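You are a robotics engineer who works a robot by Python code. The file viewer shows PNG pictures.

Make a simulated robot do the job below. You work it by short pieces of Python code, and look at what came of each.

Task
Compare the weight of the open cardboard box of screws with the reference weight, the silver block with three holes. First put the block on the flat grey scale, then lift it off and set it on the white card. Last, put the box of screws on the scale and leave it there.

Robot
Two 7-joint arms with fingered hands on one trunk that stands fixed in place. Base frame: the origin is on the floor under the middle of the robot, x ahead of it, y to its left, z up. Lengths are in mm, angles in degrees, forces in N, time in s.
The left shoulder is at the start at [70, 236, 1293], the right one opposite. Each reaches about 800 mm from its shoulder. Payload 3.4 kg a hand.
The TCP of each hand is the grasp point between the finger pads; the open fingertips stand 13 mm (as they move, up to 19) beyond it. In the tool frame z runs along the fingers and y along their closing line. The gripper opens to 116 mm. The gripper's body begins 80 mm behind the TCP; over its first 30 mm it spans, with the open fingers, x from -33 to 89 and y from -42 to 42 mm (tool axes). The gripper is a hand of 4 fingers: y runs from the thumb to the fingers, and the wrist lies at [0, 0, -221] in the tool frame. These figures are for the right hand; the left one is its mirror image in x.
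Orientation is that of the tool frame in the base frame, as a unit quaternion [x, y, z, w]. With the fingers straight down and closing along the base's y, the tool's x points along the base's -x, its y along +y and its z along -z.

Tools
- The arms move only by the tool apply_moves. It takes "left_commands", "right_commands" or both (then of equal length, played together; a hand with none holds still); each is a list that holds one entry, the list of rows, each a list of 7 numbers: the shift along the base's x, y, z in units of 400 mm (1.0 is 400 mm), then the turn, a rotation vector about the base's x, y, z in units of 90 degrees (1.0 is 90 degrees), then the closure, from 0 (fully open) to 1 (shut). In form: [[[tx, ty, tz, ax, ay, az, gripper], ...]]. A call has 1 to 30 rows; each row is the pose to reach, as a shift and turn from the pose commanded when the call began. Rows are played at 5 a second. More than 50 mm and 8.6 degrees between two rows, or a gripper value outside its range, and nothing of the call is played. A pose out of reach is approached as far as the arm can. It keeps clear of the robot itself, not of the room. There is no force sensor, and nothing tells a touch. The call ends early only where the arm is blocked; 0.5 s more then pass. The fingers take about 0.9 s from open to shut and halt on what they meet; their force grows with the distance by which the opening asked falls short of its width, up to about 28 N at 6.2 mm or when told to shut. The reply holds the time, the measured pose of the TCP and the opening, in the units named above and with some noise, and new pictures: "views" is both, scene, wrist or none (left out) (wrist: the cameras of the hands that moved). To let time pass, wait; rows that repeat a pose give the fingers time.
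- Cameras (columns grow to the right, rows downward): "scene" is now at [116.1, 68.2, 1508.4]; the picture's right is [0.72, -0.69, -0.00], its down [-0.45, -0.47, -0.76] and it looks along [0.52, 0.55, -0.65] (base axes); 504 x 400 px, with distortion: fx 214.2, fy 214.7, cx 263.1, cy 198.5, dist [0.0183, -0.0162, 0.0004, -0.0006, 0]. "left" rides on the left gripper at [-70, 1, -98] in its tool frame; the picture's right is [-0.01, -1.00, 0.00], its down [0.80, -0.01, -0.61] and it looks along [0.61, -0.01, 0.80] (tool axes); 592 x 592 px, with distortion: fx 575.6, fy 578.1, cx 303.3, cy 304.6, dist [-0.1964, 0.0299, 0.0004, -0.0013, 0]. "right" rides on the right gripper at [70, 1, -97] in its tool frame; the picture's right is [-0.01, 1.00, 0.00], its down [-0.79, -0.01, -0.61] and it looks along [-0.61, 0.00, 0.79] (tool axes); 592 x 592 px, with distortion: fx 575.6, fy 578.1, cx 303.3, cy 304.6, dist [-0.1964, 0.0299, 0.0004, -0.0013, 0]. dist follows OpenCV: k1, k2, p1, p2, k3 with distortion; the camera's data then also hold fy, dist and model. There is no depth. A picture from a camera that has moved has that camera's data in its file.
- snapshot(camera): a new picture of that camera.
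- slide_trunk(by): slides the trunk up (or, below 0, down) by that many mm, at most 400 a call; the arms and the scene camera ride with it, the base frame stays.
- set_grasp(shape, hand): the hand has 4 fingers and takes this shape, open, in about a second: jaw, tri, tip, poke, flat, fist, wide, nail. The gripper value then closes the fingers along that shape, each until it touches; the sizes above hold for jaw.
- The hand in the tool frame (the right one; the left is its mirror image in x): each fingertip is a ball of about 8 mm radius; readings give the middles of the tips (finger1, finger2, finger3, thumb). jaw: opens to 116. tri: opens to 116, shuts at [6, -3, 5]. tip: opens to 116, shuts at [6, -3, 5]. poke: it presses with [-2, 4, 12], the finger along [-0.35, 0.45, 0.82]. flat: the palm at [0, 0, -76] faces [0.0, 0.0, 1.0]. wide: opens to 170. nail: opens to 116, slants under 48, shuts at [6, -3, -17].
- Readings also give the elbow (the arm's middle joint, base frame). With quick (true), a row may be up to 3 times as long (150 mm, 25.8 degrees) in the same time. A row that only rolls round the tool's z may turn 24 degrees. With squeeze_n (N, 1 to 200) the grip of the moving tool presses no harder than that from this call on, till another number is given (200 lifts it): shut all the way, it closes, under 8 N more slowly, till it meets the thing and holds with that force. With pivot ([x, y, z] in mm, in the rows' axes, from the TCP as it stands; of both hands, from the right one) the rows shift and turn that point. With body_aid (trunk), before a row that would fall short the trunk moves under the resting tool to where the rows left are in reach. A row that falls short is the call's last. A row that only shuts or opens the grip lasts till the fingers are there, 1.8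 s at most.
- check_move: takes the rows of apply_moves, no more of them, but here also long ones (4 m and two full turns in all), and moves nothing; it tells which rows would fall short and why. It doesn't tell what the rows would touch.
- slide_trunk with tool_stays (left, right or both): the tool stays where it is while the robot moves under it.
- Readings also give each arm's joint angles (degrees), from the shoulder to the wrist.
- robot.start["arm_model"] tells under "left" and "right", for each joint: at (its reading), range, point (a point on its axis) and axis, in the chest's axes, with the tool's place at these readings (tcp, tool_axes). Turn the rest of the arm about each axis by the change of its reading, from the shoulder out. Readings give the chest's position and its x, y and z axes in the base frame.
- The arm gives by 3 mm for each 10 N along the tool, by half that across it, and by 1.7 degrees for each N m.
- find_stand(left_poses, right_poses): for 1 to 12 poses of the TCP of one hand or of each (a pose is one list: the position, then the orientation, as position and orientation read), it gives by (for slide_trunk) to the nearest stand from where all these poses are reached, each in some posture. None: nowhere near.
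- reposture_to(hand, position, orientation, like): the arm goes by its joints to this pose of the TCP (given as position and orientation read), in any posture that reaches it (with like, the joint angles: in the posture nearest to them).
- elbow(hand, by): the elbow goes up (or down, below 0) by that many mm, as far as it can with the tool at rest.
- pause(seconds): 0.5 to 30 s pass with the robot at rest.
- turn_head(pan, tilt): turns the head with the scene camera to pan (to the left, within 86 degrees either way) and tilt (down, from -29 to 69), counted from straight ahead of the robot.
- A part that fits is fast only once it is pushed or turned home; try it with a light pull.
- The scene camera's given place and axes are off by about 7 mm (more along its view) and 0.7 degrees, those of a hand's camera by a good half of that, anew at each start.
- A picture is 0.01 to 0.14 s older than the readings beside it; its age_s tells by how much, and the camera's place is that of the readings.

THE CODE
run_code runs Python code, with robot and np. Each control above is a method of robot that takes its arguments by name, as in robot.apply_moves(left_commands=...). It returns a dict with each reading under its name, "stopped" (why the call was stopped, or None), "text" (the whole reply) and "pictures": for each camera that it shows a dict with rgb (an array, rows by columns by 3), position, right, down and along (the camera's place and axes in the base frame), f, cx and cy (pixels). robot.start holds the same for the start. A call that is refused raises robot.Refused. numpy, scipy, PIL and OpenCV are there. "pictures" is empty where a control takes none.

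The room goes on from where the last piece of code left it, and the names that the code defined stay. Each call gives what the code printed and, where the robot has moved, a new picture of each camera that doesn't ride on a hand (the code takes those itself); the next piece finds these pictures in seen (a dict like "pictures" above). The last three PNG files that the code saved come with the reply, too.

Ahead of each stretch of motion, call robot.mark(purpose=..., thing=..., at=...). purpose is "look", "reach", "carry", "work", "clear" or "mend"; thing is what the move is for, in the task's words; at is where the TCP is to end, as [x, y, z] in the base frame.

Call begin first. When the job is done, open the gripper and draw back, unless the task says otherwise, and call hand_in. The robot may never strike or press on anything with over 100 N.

Request:
begin()

```text
The code runs in /workdir/runs/start0.
clock: 0.0
left_position: [339.9, 426.2, 1127.5]
left_orientation: [0.0, 1.0, 0.0, 0.0]
left_opening: 116.3
left_shape: jaw
left_fingertips: [[-19.0, 65.8, 4.7], [19.1, 66.2, 5.0], [18.8, -66.1, 5.3], [-19.0, -65.7, 5.0]]
left_joint angles: [30.5, 113.4, -30.6, 122.0, 108.1, -81.2, 108.6]
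left_elbow: [44.5, 494.3, 1387.4]
right_position: [408.1, 54.8, 1226.8]
right_orientation: [0.0, 1.0, -0.001, -0.001]
right_opening: 116.1
right_shape: jaw
right_fingertips: [[19.6, 66.1, 5.2], [-18.8, 65.7, 4.5], [-18.5, -66.3, 5.6], [19.0, -65.5, 5.5]]
right_joint angles: [92.9, 1.2, -64.9, 83.5, 90.1, -115.2, -7.1]
right_elbow: [341.3, -218.0, 1318.7]
trunk travel left (down, up): [-800.0, 140.0]
chest position: [1.5, 2.8, 1293.0]
chest axes: [[1.0, 0.0004, -0.0021], [-0.0004, 1.0, -0.0018], [0.0021, 0.0018, 1.0]]
head pan, tilt: [46.2, 40.7]
at 0 s; pictures: scene
```

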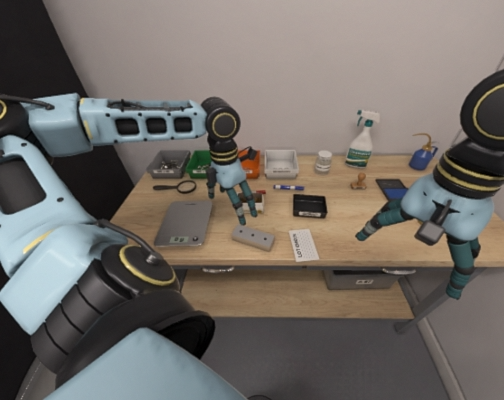

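```python
import cv2, json
from PIL import Image
print(robot.start.keys())
for k,v in robot.start.items():
    if k not in('pictures','text'): print(k,v)
P={}
for c in ['scene','left','right']:
    r=robot.snapshot(camera=c)
    P[c]=r['pictures'][c]
    print(c,{k:v for k,v in P[c].items() if k!='rgb'})
Image.fromarray(P['scene']['rgb']).resize((1512,1200),Image.LANCZOS).save('scene.png')
Image.fromarray(P['left']['rgb']).resize((1184,1184),Image.LANCZOS).save('left.png')
Image.fromarray(P['right']['rgb']).resize((1184,1184),Image.LANCZOS).save('right.png')
```

```text
dict_keys(['stopped', 'text', 'clock', 'left_position', 'left_orientation', 'left_opening', 'left_shape', 'left_fingertips', 'left_joint angles', 'left_elbow', 'right_position', 'right_orientation', 'right_opening', 'right_shape', 'right_fingertips', 'right_joint angles', 'right_elbow', 'trunk travel left (down, up)', 'chest position', 'chest axes', 'head pan, tilt', 'pictures', 'arm_model'])
stopped None
clock 0.0
left_position [339.9, 426.2, 1127.5]
left_orientation [0.0, 1.0, 0.0, 0.0]
left_opening 116.3
left_shape jaw
left_fingertips [[-19.0, 65.8, 4.7], [19.1, 66.2, 5.0], [18.8, -66.1, 5.3], [-19.0, -65.7, 5.0]]
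left_joint angles [30.5, 113.4, -30.6, 122.0, 108.1, -81.2, 108.6]
left_elbow [44.5, 494.3, 1387.4]
right_position [408.1, 54.8, 1226.8]
right_orientation [0.0, 1.0, -0.001, -0.001]
right_opening 116.1
right_shape jaw
right_fingertips [[19.6, 66.1, 5.2], [-18.8, 65.7, 4.5], [-18.5, -66.3, 5.6], [19.0, -65.5, 5.5]]
right_joint angles [92.9, 1.2, -64.9, 83.5, 90.1, -115.2, -7.1]
right_elbow [341.3, -218.0, 1318.7]
trunk travel left (down, up) [-800.0, 140.0]
chest position [1.5, 2.8, 1293.0]
chest axes [[1.0, 0.0004, -0.0021], [-0.0004, 1.0, -0.0018], [0.0021, 0.0018, 1.0]]
head pan, tilt [46.2, 40.7]
arm_model {'left': {'at': [30.51, 113.44, -30.64, 122.0, 108.12, -81.17, 108.57], 'range': [[-66.0, 170.0], [-23.0, 147.0], [-147.0, 147.0], [2.0, 144.0], [-164.0, 164.0], [-115.0, 115.0], [-172.0, 172.0]], 'point': [[67.2, 166.9, 0.5], [67.2, 233.8, 0.6], [50.6, 309.0, 28.9], [39.8, 490.4, 95.7], [140.8, 485.3, 90.0], [334.2, 420.4, 58.8], [334.4, 420.6, 3.8]], 'axis': [[0.0, -1.0, -0.0018], [0.8604, -0.0009, 0.5096], [0.2027, -0.9169, -0.3439], [-0.0362, 0.3439, -0.9383], [-0.9373, 0.3141, 0.1513], [-0.3183, -0.948, -0.0037], [-0.0033, -0.0028, 1.0]], 'slides': [False, False, False, False, False, False, False], 'tcp': [335.0, 421.1, -162.7], 'tool_axes': [[-1.0, -0.0003, -0.0033], [-0.0003, 1.0, 0.0028], [0.0033, 0.0028, -1.0]]}, 'right': {'at': [92.94, 1.22, -64.94, 83.46, 90.1, -115.24, -7.11], 'range': [[-66.0, 170.0], [-23.0, 147.0], [-147.0, 147.0], [2.0, 144.0], [-164.0, 164.0], [-115.0, 115.0], [-172.0, 172.0]], 'point': [[67.2, -171.5, -0.1], [67.2, -238.4, -0.2], [149.1, -240.1, 4.2], [340.2, -218.3, 26.6], [379.3, -134.7, 68.4], [402.1, 50.3, 156.9], [402.3, 50.4, 101.9]], 'axis': [[0.0, -1.0, -0.0018], [0.0534, 0.0018, -0.9986], [0.9983, -0.0213, 0.0533], [-0.0573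, -0.4251, 0.9033], [0.1103, 0.8966, 0.4289], [0.9923, -0.1235, 0.003], [0.0033, 0.0024, -1.0]], 'slides': [False, False, False, False, False, False, False], 'tcp': [402.8, 50.8, -64.5], 'tool_axes': [[-1.0, -0.0003, -0.0033], [-0.0003, 1.0, 0.0024], [0.0033, 0.0024, -1.0]]}}
scene {'position': array([ 116.1,   68.2, 1508.4]), 'right': array([ 7.216e-01, -6.923e-01, -3.000e-04]), 'down': array([-0.4528, -0.4717, -0.7566]), 'along': array([ 0.5236,  0.5461, -0.6539]), 'f': 214.2, 'cx': 263.1, 'cy': 198.5, 'fy': 214.7, 'dist': array([ 0.0183, -0.0162,  0.0004, -0.0006,  0.    ]), 'model': 'radial', 'age_s': 0.039}
left {'position': array([ 408.7,  428.5, 1224.3]), 'right': array([ 0.0114, -1.    ,  0.0017]), 'down': array([-0.7943, -0.0081,  0.6075]), 'along': array([-0.6074, -0.0082, -0.7944]), 'f': 575.6, 'cx': 303.3, 'cy': 304.6, 'fy': 578.1, 'dist': array([-0.1964,  0.0299,  0.0004, -0.0013,  0.    ]), 'model': 'radial', 'age_s': 0.045}
right {'position': array([ 337.9,   55.8, 1322.8]), 'right': array([ 6.6e-03,  1.0e+00, -5.0e-04]), 'down': array([ 0.7952, -0.0049,  0.6064]), 'along': array([ 0.6064, -0.0043, -0.7952]), 'f': 575.6, 'cx': 303.3, 'cy': 304.6, 'fy': 578.1, 'dist': array([-0.1964,  0.0299,  0.0004, -0.0013,  0.    ]), 'model': 'radial', 'age_s': 0.016}
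at 0 s; pictures: scene.png, left.png, right.png
```

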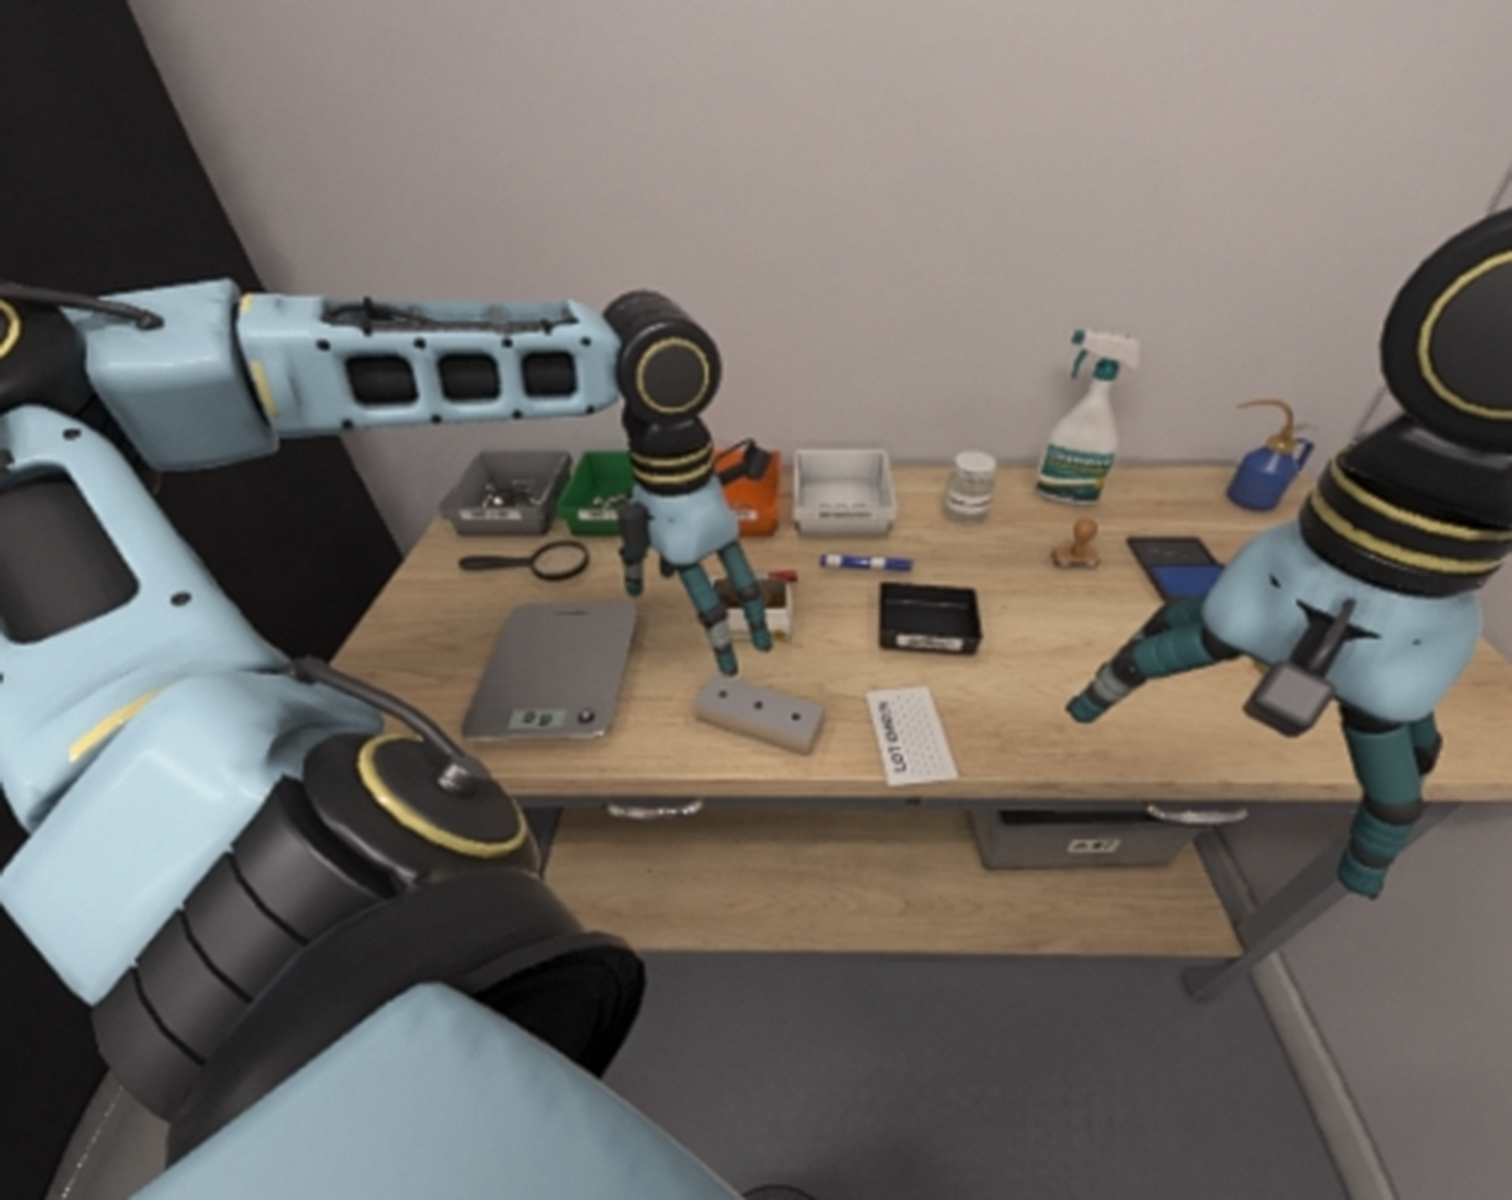

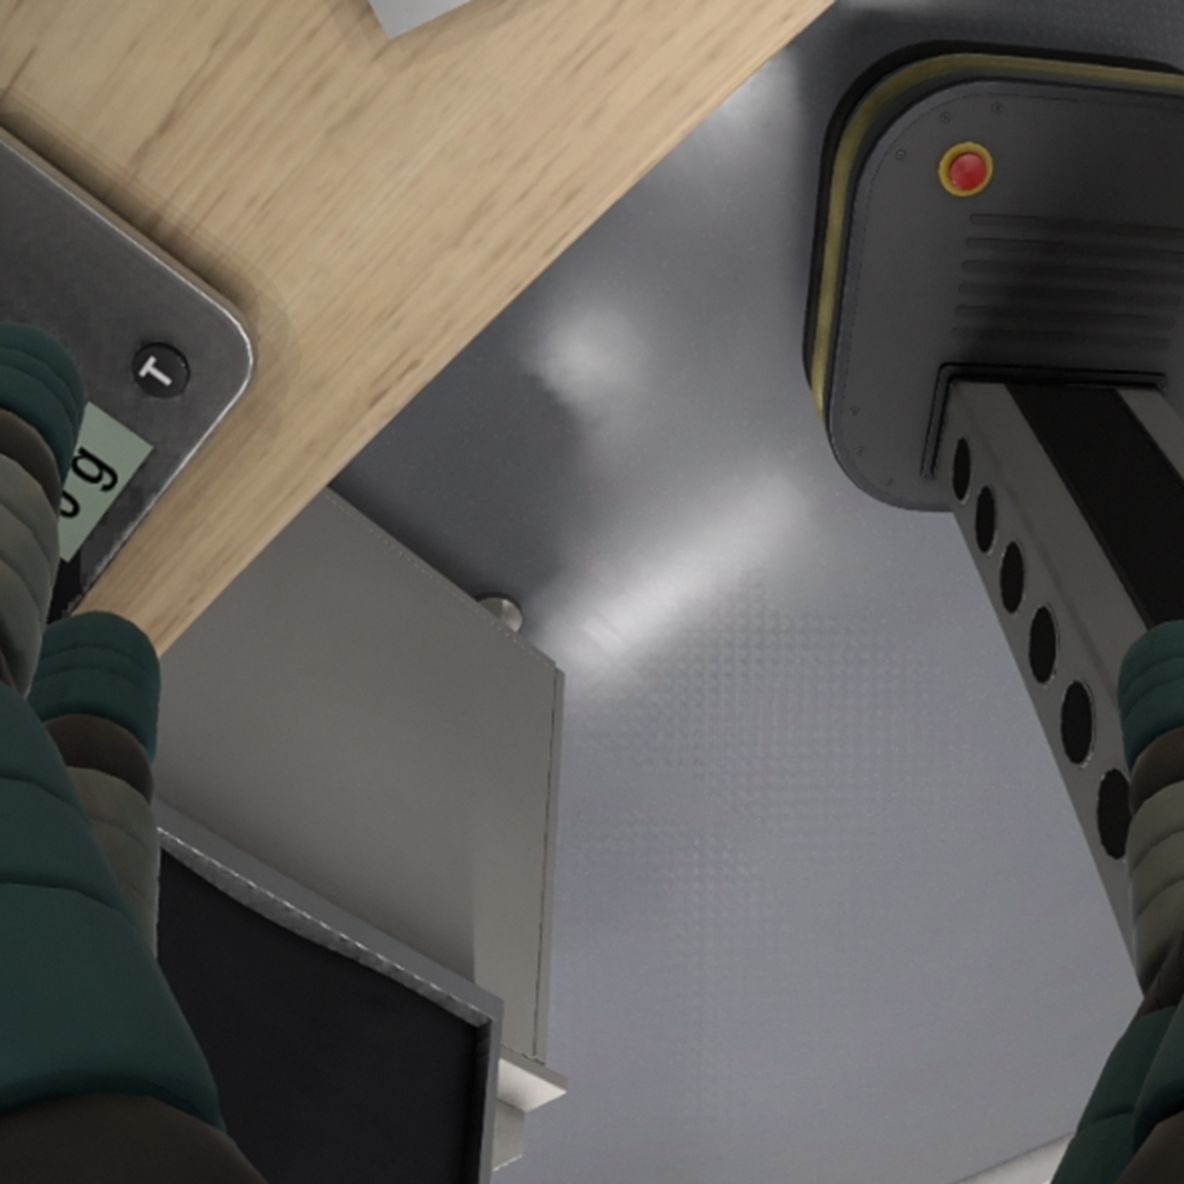

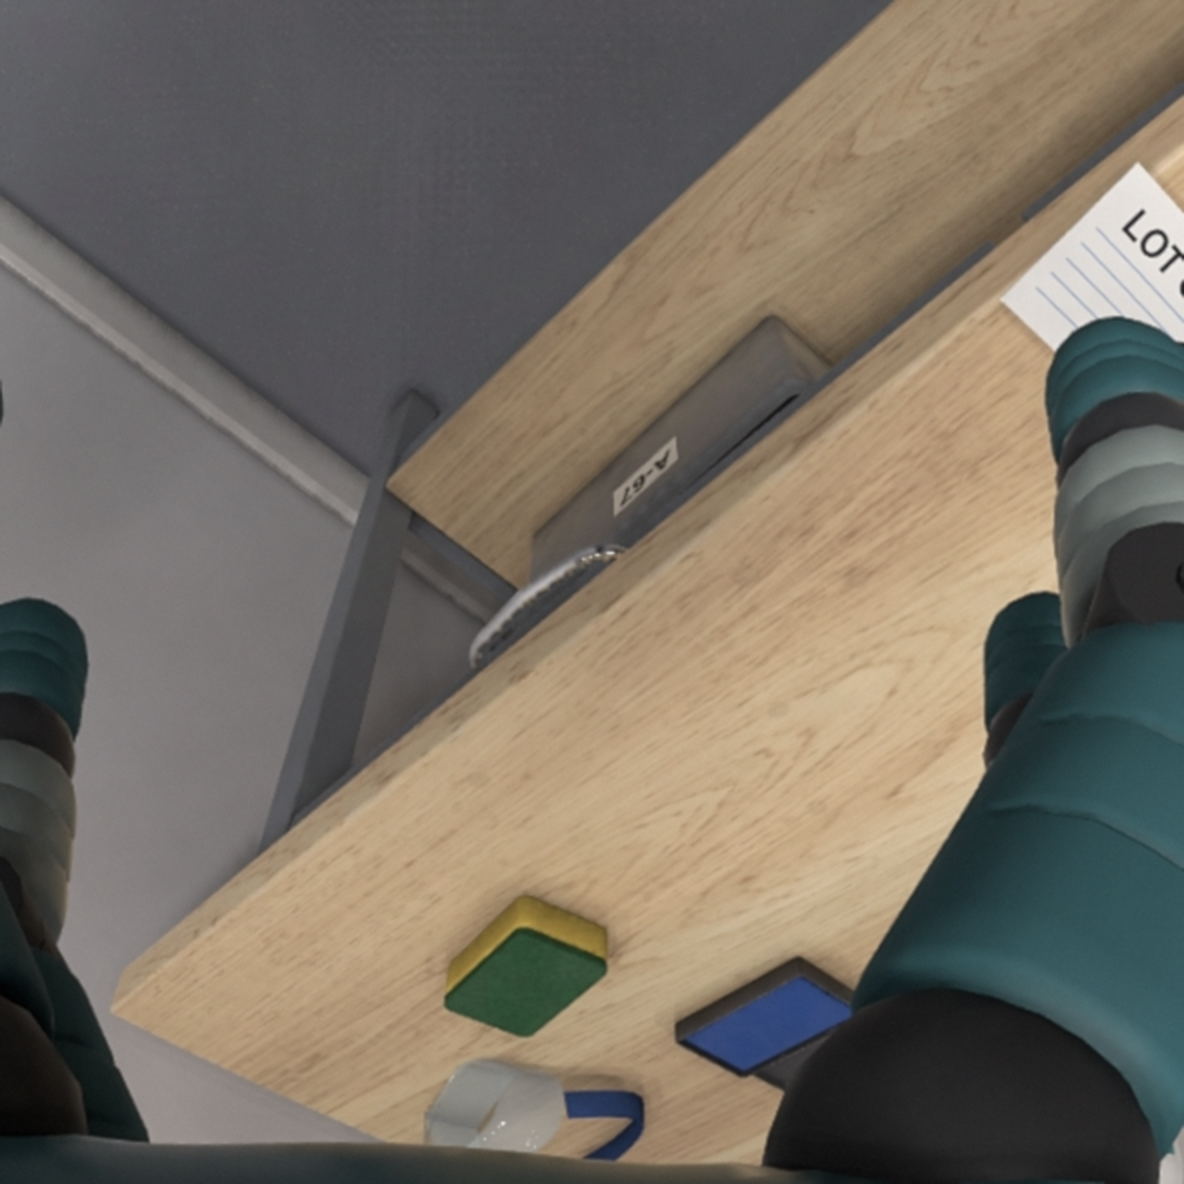

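```python
from scipy.spatial.transform import Rotation as R
def ray(p,u,v):
    K=np.array([[p['f'],0,p['cx']],[0,p['fy'],p['cy']],[0,0,1]])
    xy=cv2.undistortPointsIter(np.array([[[u,v]]],float),K,np.array(p['dist']),None,None,(3,100,1e-9))[0,0]
    d=xy[0]*np.array(p['right'])+xy[1]*np.array(p['down'])+np.array(p['along'])
    return np.array(p['position']),d/np.linalg.norm(d)
def onz(p,u,v,z):
    o,d=ray(p,u,v); return o+d*(z-o[2])/d[2]
def tri(*obs):
    A=np.zeros((3,3));b=np.zeros(3);L=[]
    for p,u,v in obs:
        o,d=ray(p,u,v);M=np.eye(3)-np.outer(d,d);A+=M;b+=M@o;L.append((M,o))
    x=np.linalg.solve(A,b)
    return x.round(1),[round(float(np.linalg.norm(M@(x-o))),1) for M,o in L]
def proj(p,X):
    X=np.atleast_2d(np.array(X,float))-np.array(p['position'])
    c=np.stack([X@np.array(p['right']),X@np.array(p['down']),X@np.array(p['along'])],1)
    K=np.array([[p['f'],0,p['cx']],[0,p['fy'],p['cy']],[0,0,1]])
    return cv2.projectPoints(c,np.zeros(3),np.zeros(3),K,np.array(p['dist']))[0][:,0]
def up(u,v,s,x0=0,y0=0): return (x0+(u+.5)/s-.5,y0+(v+.5)/s-.5)
def crop(p,x0,y0,x1,y1,s,name):
    Image.fromarray(p['rgb'][y0:y1,x0:x1]).resize(((x1-x0)*s,(y1-y0)*s),Image.BICUBIC).save(name)
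S,Lc,Rc=P['scene'],P['left'],P['right']
print(tri((S,*up(890,785,3)),(Rc,*up(1138,163,2))))
print(tri((S,*up(957,777,3)),(Rc,*up(1001,299,2))))
print(tri((S,*up(587,716,3)),(Lc,*up(160,370,2))))
# average scene pictures
ims=[robot.snapshot(camera='scene')['pictures']['scene']['rgb'].astype(float) for i in range(6)]
S2=dict(S);S2['rgb']=np.mean(ims,0).astype(np.uint8)
crop(S2,145,170,335,275,8,'c1.png')
crop(S2,220,180,290,260,16,'c2.png')
```

```text
(array([449.9, 261.1, 916. ]), [11.3, 11.3])
(array([503.6, 215. , 923.1]), [12.5, 12.5])
(array([269.9, 554.5, 935.5]), [2.1, 2.1])
at 0 s; pictures: c1.png, c2.png
```

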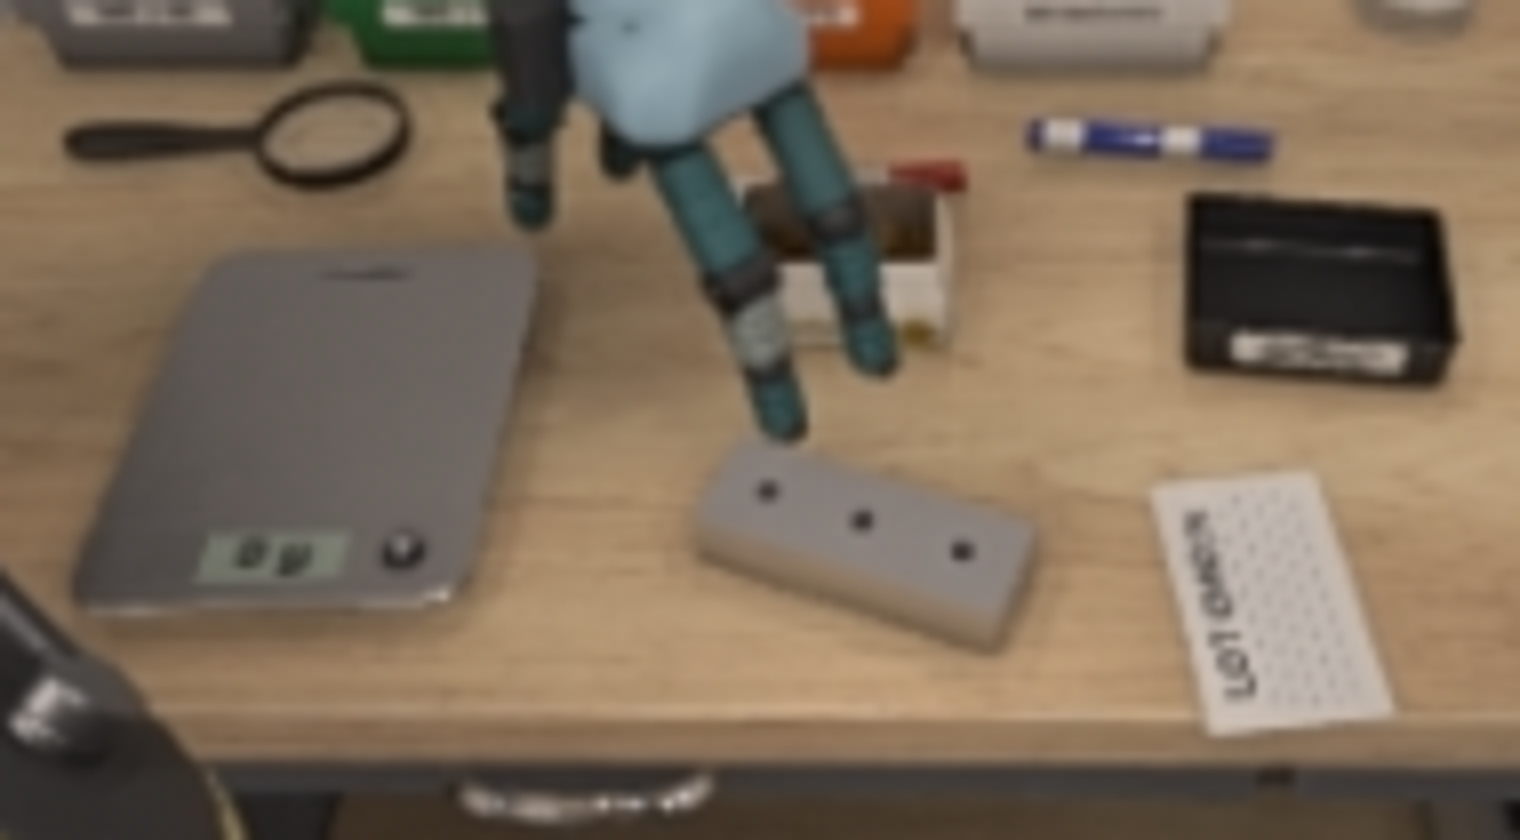

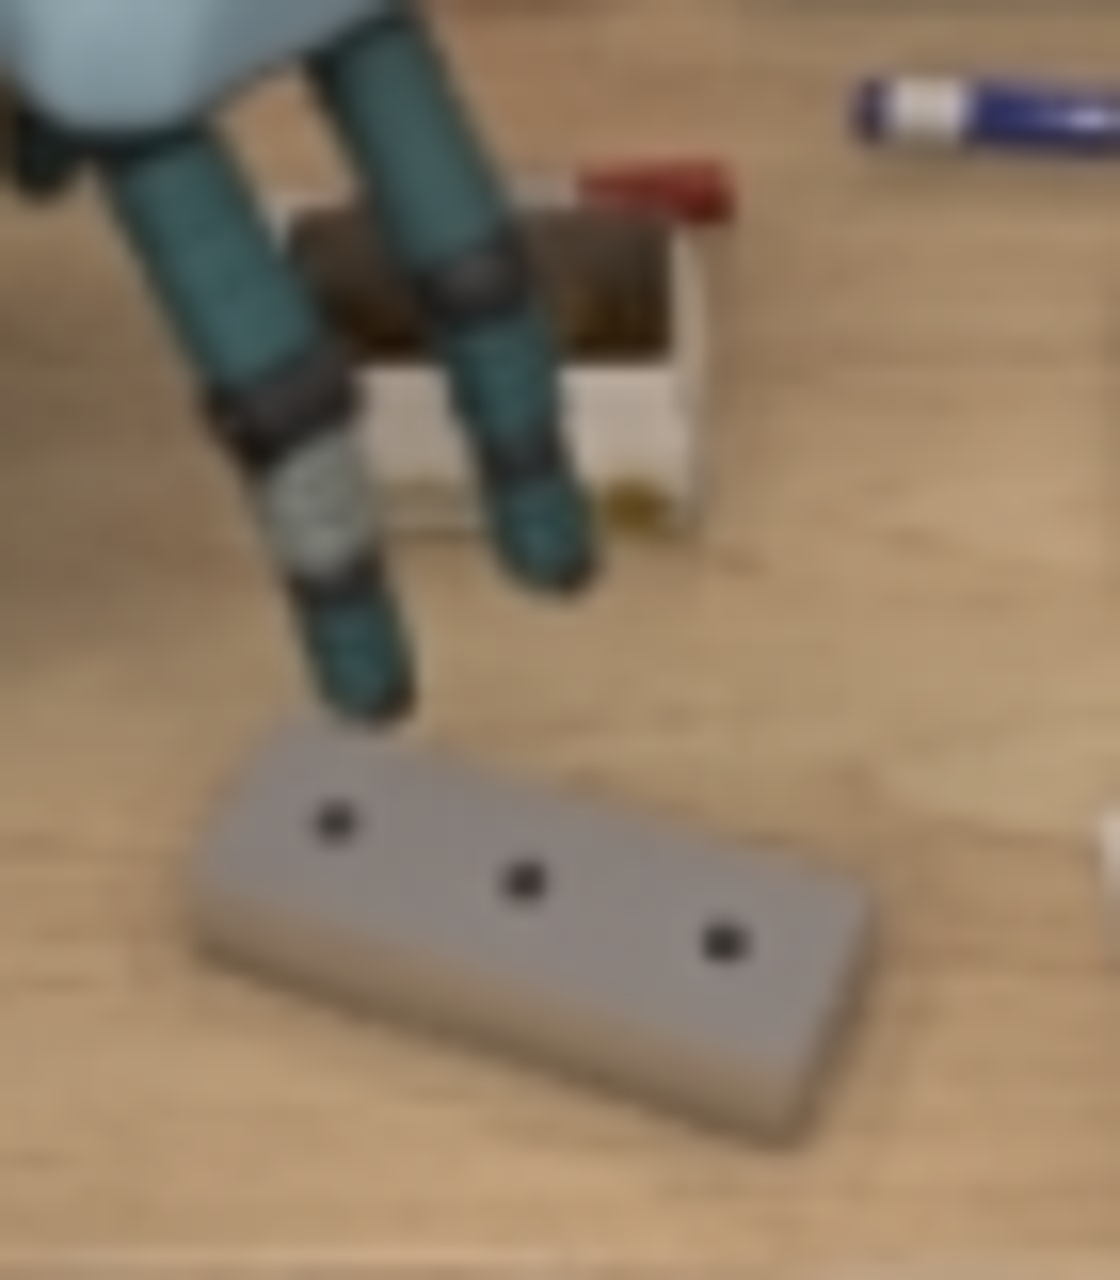

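```python
from PIL import ImageDraw
st=robot.start
def tips(r,h):
    Rm=R.from_quat(r[h+'_orientation']); return np.array(r[h+'_position'])+Rm.apply(np.array(r[h+'_fingertips']))
im=Image.fromarray(S2['rgb']).resize((504*4,1600),Image.BICUBIC);d=ImageDraw.Draw(im)
for h in['left','right']:
    T=tips(st,h);print(T)
    for u,v in proj(S,T):
        u=(u+.5)*4;v=(v+.5)*4;d.ellipse([u-3,v-3,u+3,v+3],fill='red');print(u,v)
im.crop((700,600,1200,1000)).resize((1500,1200),Image.BICUBIC).save('c1.png')
im.crop((1350,800,2016,1300)).resize((1332,1000),Image.BICUBIC).save('c2.png')
for z in (900,915,930):
    print(z)
    print(' holes',[onz(S,*up(u,v,16,220,180),z+25).round() for u,v in[(335,822),(523,882),(724,943)]])
    print(' blk top',[onz(S,*up(u,v,16,220,180),z+25).round() for u,v in[(287,705),(878,888),(800,1070),(183,878)]])
    print(' card',[onz(S,*up(u,v,8,145,170),z).round() for u,v in[(1150,485),(1315,472),(1395,714),(1210,735)]])
    print(' cardR',[onz(Rc,*up(u,v,2),z).round() for u,v in[(1001,299),(1138,163)]])
    print(' scale',[onz(S,*up(u,v,8,145,170),z+15).round() for u,v in[(220,250),(545,245),(465,600),(65,605)]])
    print(' blk L',onz(Lc,*up(388,37,2),z).round())
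    print(' edge L',[onz(Lc,*up(u,v,2),z).round() for u,v in[(835,0),(330,483),(165,650)]])
    print(' edge R',[onz(Rc,*up(u,v,2),z).round() for u,v in[(113,1010),(1184,140)]])
    print(' edge S',[onz(S,*up(u,v,8,145,170),z).round() for u,v in[(200,718),(1500,722)]])
```

```text
[[ 358.9  492.  1122.8]
 [ 320.8  492.4 1122.5]
 [ 321.1  360.1 1122.2]
 [ 358.9  360.5 1122.5]]
888.5776770224192 770.5359829123796
842.7065364347117 794.8406590439193
965.1656142120306 898.0939294912279
1011.408706048682 866.3631707620054
[[ 388.48950702  120.88950702 1221.50702099]
 [ 426.89083102  120.49083102 1222.13101834]
 [ 426.58889562  -11.51110438 1221.29562221]
 [ 389.08916902  -10.71083098 1221.46902166]]
1437.6976566200485 961.3372011195888
1481.5774034344238 912.642404633642
1835.3697372673587 1116.6763841032714
1805.4405426277065 1187.503535244692
900
 holes [array([404., 485., 925.]), array([423., 443., 925.]), array([443., 401., 925.])]
 blk top [array([418., 519., 925.]), array([477., 388., 925.]), array([431., 366., 925.]), array([370., 495., 925.])]
 card [array([547., 382., 900.]), array([608., 334., 900.]), array([527., 232., 900.]), array([464., 278., 900.])]
 cardR [array([507., 211., 900.]), array([449., 257., 900.])]
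 scale [array([307., 816., 915.]), array([431., 702., 915.]), array([279., 534., 915.]), array([157., 648., 915.])]
 blk L [353. 486. 900.]
 edge L [array([365., 367., 900.]), array([212., 517., 900.]), array([140., 591., 900.])]
 edge R [array([1002., -287.,  900.]), array([438., 274., 900.])]
 edge S [array([174., 569., 900.]), array([554., 201., 900.])]
915
 holes [array([397., 474., 940.]), array([415., 433., 940.]), array([434., 392., 940.])]
 blk top [array([411., 508., 940.]), array([468., 380., 940.]), array([423., 359., 940.]), array([364., 484., 940.])]
 card [array([536., 374., 915.]), array([596., 328., 915.]), array([517., 228., 915.]), array([456., 273., 915.])]
 cardR [array([501., 205., 915.]), array([445., 250., 915.])]
 scale [array([302., 797., 930.]), array([423., 686., 930.]), array([275., 522., 930.]), array([155., 634., 930.])]
 blk L [356. 483. 915.]
 edge L [array([367., 370., 915.]), array([221., 513., 915.]), array([153., 583., 915.])]
 edge R [array([ 979., -275.,  915.]), array([435., 267., 915.])]
 edge S [array([172., 557., 915.]), array([544., 197., 915.])]
930
 holes [array([389., 463., 955.]), array([407., 424., 955.]), array([426., 384., 955.])]
 blk top [array([403., 496., 955.]), array([459., 372., 955.]), array([415., 351., 955.]), array([357., 473., 955.])]
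 card [array([525., 367., 930.]), array([584., 321., 930.]), array([506., 224., 930.]), array([447., 268., 930.])]
 cardR [array([495., 200., 930.]), array([441., 243., 930.])]
 scale [array([298., 778., 945.]), array([415., 670., 945.]), array([271., 510., 945.]), array([154., 619., 945.])]
 blk L [358. 481. 930.]
 edge L [array([369., 372., 930.]), array([231., 509., 930.]), array([165., 576., 930.])]
 edge R [array([ 955., -263.,  930.]), array([431., 259., 930.])]
 edge S [array([171., 545., 930.]), array([533., 194., 930.])]
at 0 s; pictures: c1.png, c2.png
```

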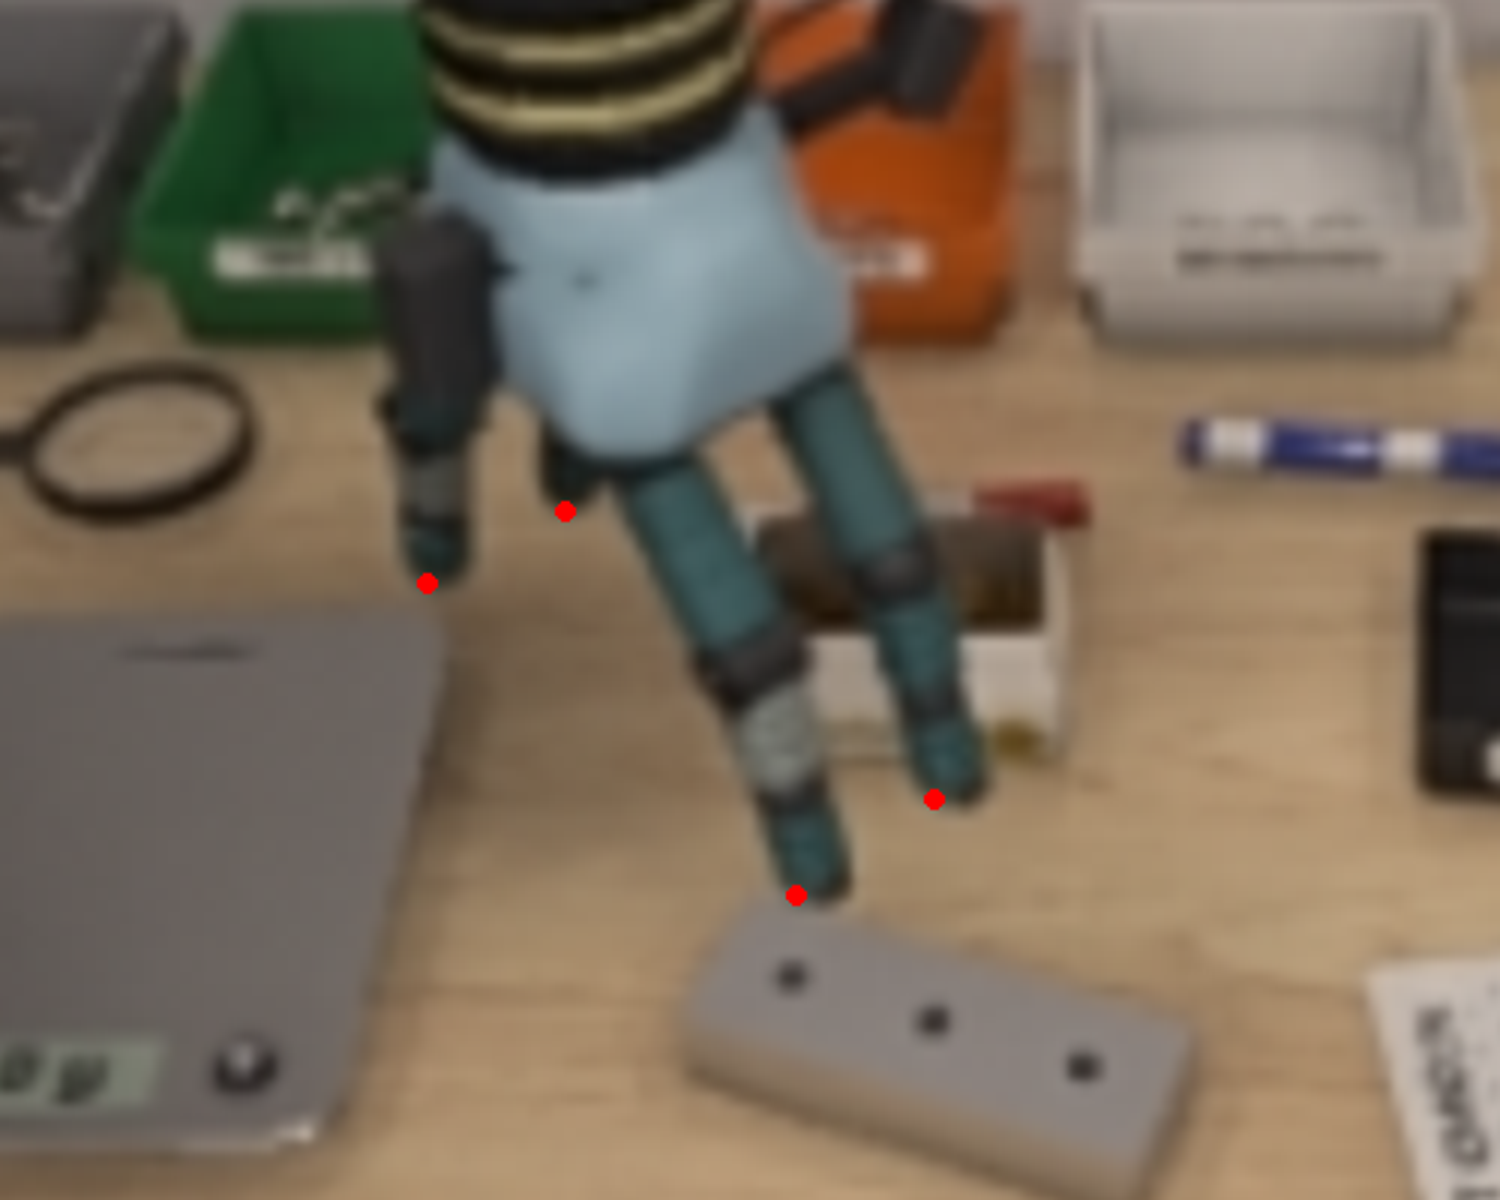

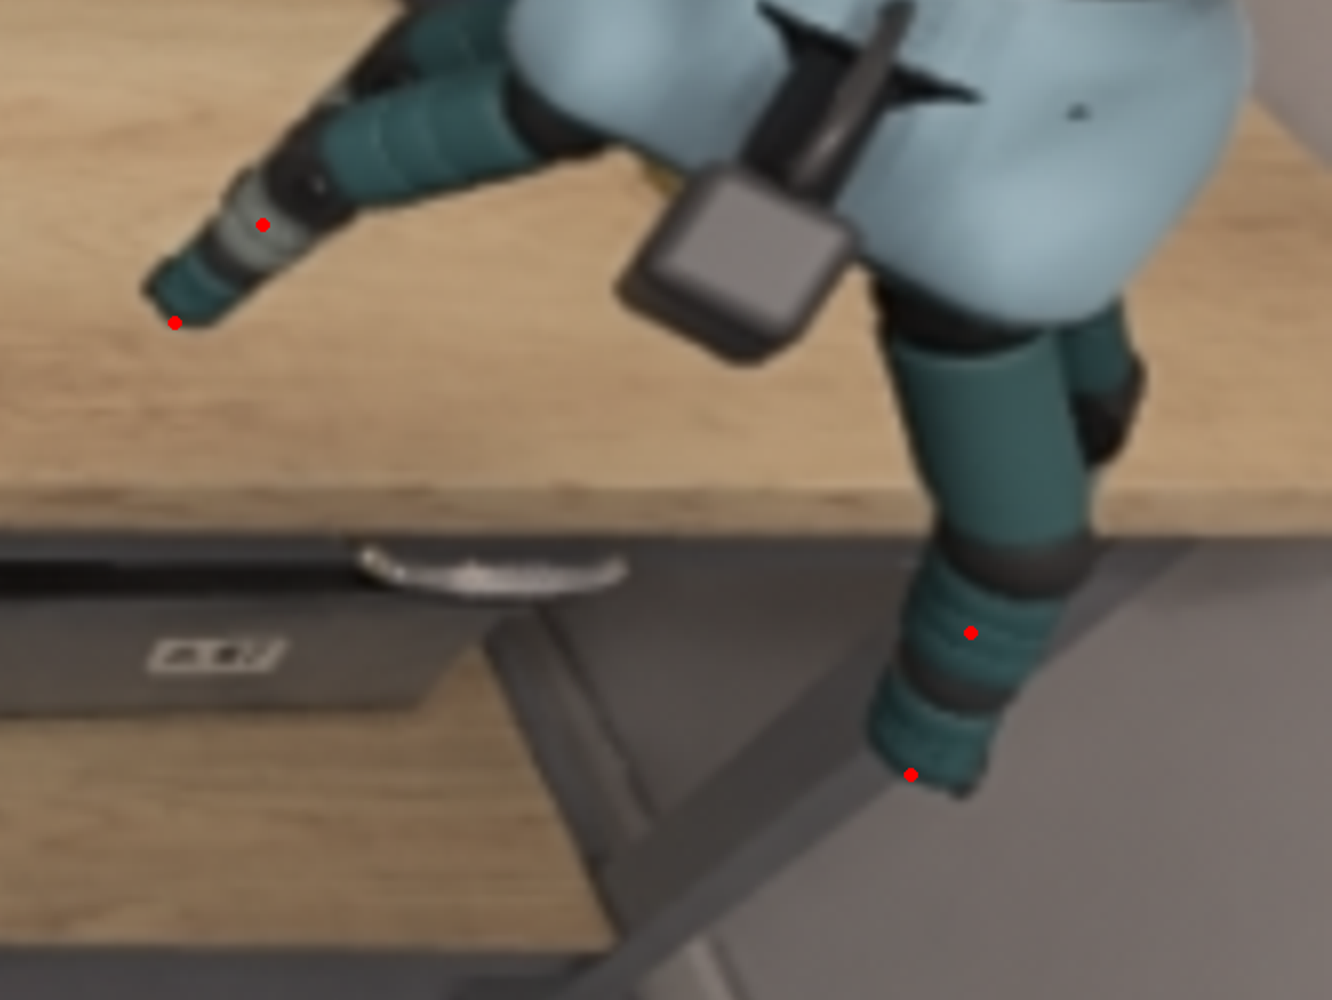

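```python
from scipy.interpolate import PchipInterpolator, CubicSpline
R0=R.from_quat([0,1,0,0])
cmd={'p':np.array(st['left_position'],float),'yaw':0.0,'g':0.0}
def gval(w): return float(np.clip(1-w/116.,0,1))
def plan(wps,vmax=38.,wmax=7.5,nmin=2,ease=True):
    # wps: list of (pos,yaw,g); smooth path through them
    pts=np.array([[*cmd['p'],cmd['yaw'],cmd['g']]]+[[*w[0],w[1],w[2]] for w in wps],float)
    seg=np.maximum(np.linalg.norm(np.diff(pts[:,:3],axis=0),axis=1)/vmax,np.abs(np.diff(pts[:,3]))/wmax)
    seg=np.maximum(seg,1e-3); s=np.r_[0,np.cumsum(seg)]
    f=PchipInterpolator(s,pts)
    n=max(nmin,int(np.ceil(s[-1])))
    while True:
        t=np.arange(n+1)/n
        if ease: t=0.5*t+0.5*(3*t*t-2*t**3)
        Q=f(t*s[-1])
        if np.linalg.norm(np.diff(Q[:,:3],axis=0),axis=1).max()<=min(49,vmax*1.25) and np.abs(np.diff(Q[:,3])).max()<=8.4: break
        n+=1
    return Q[1:]
def rows(Q):
    return [[*((q[:3]-cmd['p'])/400).tolist(),0.,0.,float((q[3]-cmd['yaw'])/90),float(np.clip(q[4],0,1))] for q in Q]
def yaw_of(r):
    return (R.from_quat(r['left_orientation'])*R0.inv()).as_rotvec(degrees=True).round(2)
def play(Q,views='wrist',**kw):
    global last
    Q=np.array(Q,float)
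    if views: kw['views']=views
    r=robot.apply_moves(left_commands=[rows(Q)],**kw)
    cmd['p']=Q[-1,:3].copy();cmd['yaw']=Q[-1,3];cmd['g']=Q[-1,4]
    print(len(Q),'rows; stopped',r['stopped'],'| t',r['clock'],'pos',r['left_position'],'rot',yaw_of(r),'open',r['left_opening'],'joints',r['left_joint angles'],'elbow',r['left_elbow'])
    last=r
    return r
def snap(c,n=1):
    rs=[robot.snapshot(camera=c)['pictures'][c] for i in range(n)]
    p=dict(rs[-1]);p['rgb']=np.mean([q['rgb'] for q in rs],0).round().astype(np.uint8)
    for k in('position','right','down','along'): p[k]=np.mean([q[k] for q in rs],0)
    return p
def save(p,name,s=2): Image.fromarray(p['rgb']).resize((p['rgb'].shape[1]*s,p['rgb'].shape[0]*s),Image.BICUBIC).save(name)
Q=plan([((420,398,1045),-65.7,0)])
print(Q.round(1))
print(robot.check_move(left_commands=[rows(Q)])['text'])
print(robot.check_move(left_commands=[rows(np.array([[420,398,1045,-65.7,0],[410,428,930,-65.7,0],[410,428,1030,-65.7,0],[295,665,1000,-65.7,0],[295,665,945,-65.7,0],[400,480,1030,-100,0],[520,295,1000,-128,0],[520,295,930,-128,0],[520,295,1050,-128,0],[510,550,1050,-45,0],[510,550,940,-45,0]]))])['text'])
```

```text
[[ 345.   424.4 1122.2   -4.2    0. ]
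 [ 352.1  421.9 1115.   -10.     0. ]
 [ 360.6  418.9 1106.2  -17.     0. ]
 [ 370.   415.6 1096.5  -24.7    0. ]
 [ 380.   412.1 1086.2  -32.8    0. ]
 [ 389.9  408.6 1076.   -41.     0. ]
 [ 399.3  405.3 1066.3  -48.7    0. ]
 [ 407.8  402.3 1057.5  -55.7    0. ]
 [ 414.9  399.8 1050.3  -61.5    0. ]
 [ 420.   398.  1045.   -65.7    0. ]]
every row is in reach
left fingertips at the last pose, as now bent (base frame): [[487.0, 406.0, 1041.0], [471.0, 440.0, 1041.0], [351.0, 386.0, 1041.0], [366.0, 351.0, 1041.0]]
every row is in reach
left fingertips at the last pose, as now bent (base frame): [[569.0, 581.0, 936.0], [542.0, 608.0, 936.0], [448.0, 514.0, 936.0], [475.0, 488.0, 936.0]]
at 0 s; pictures: scene
```

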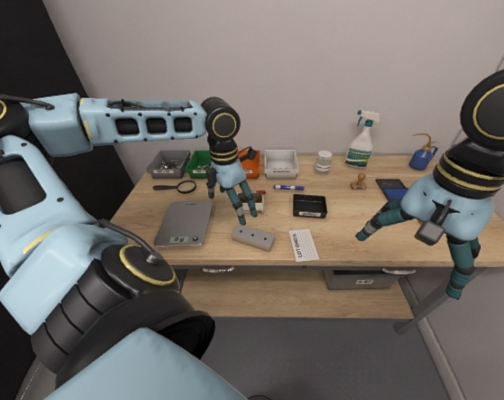

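```python
robot.mark(purpose='reach',thing='silver block with three holes',at=[420,398,1045])
r=play(Q,views=None)
L1=snap('left',3);S1=snap('scene',6);r1=r
save(L1,'left.png');crop(S1,145,170,335,275,8,'c1.png')
```

```text
10 rows; stopped None | t 3.4 pos [419.7, 396.7, 1045.5] rot [ -0.24  -0.36 -65.76] open 116.3 joints [26.6, 74.8, -23.3, 109.4, 78.5, -98.0, 49.3] elbow [133.0, 498.9, 1229.2]
at 3 s; pictures: scene, left.png, c1.png
```

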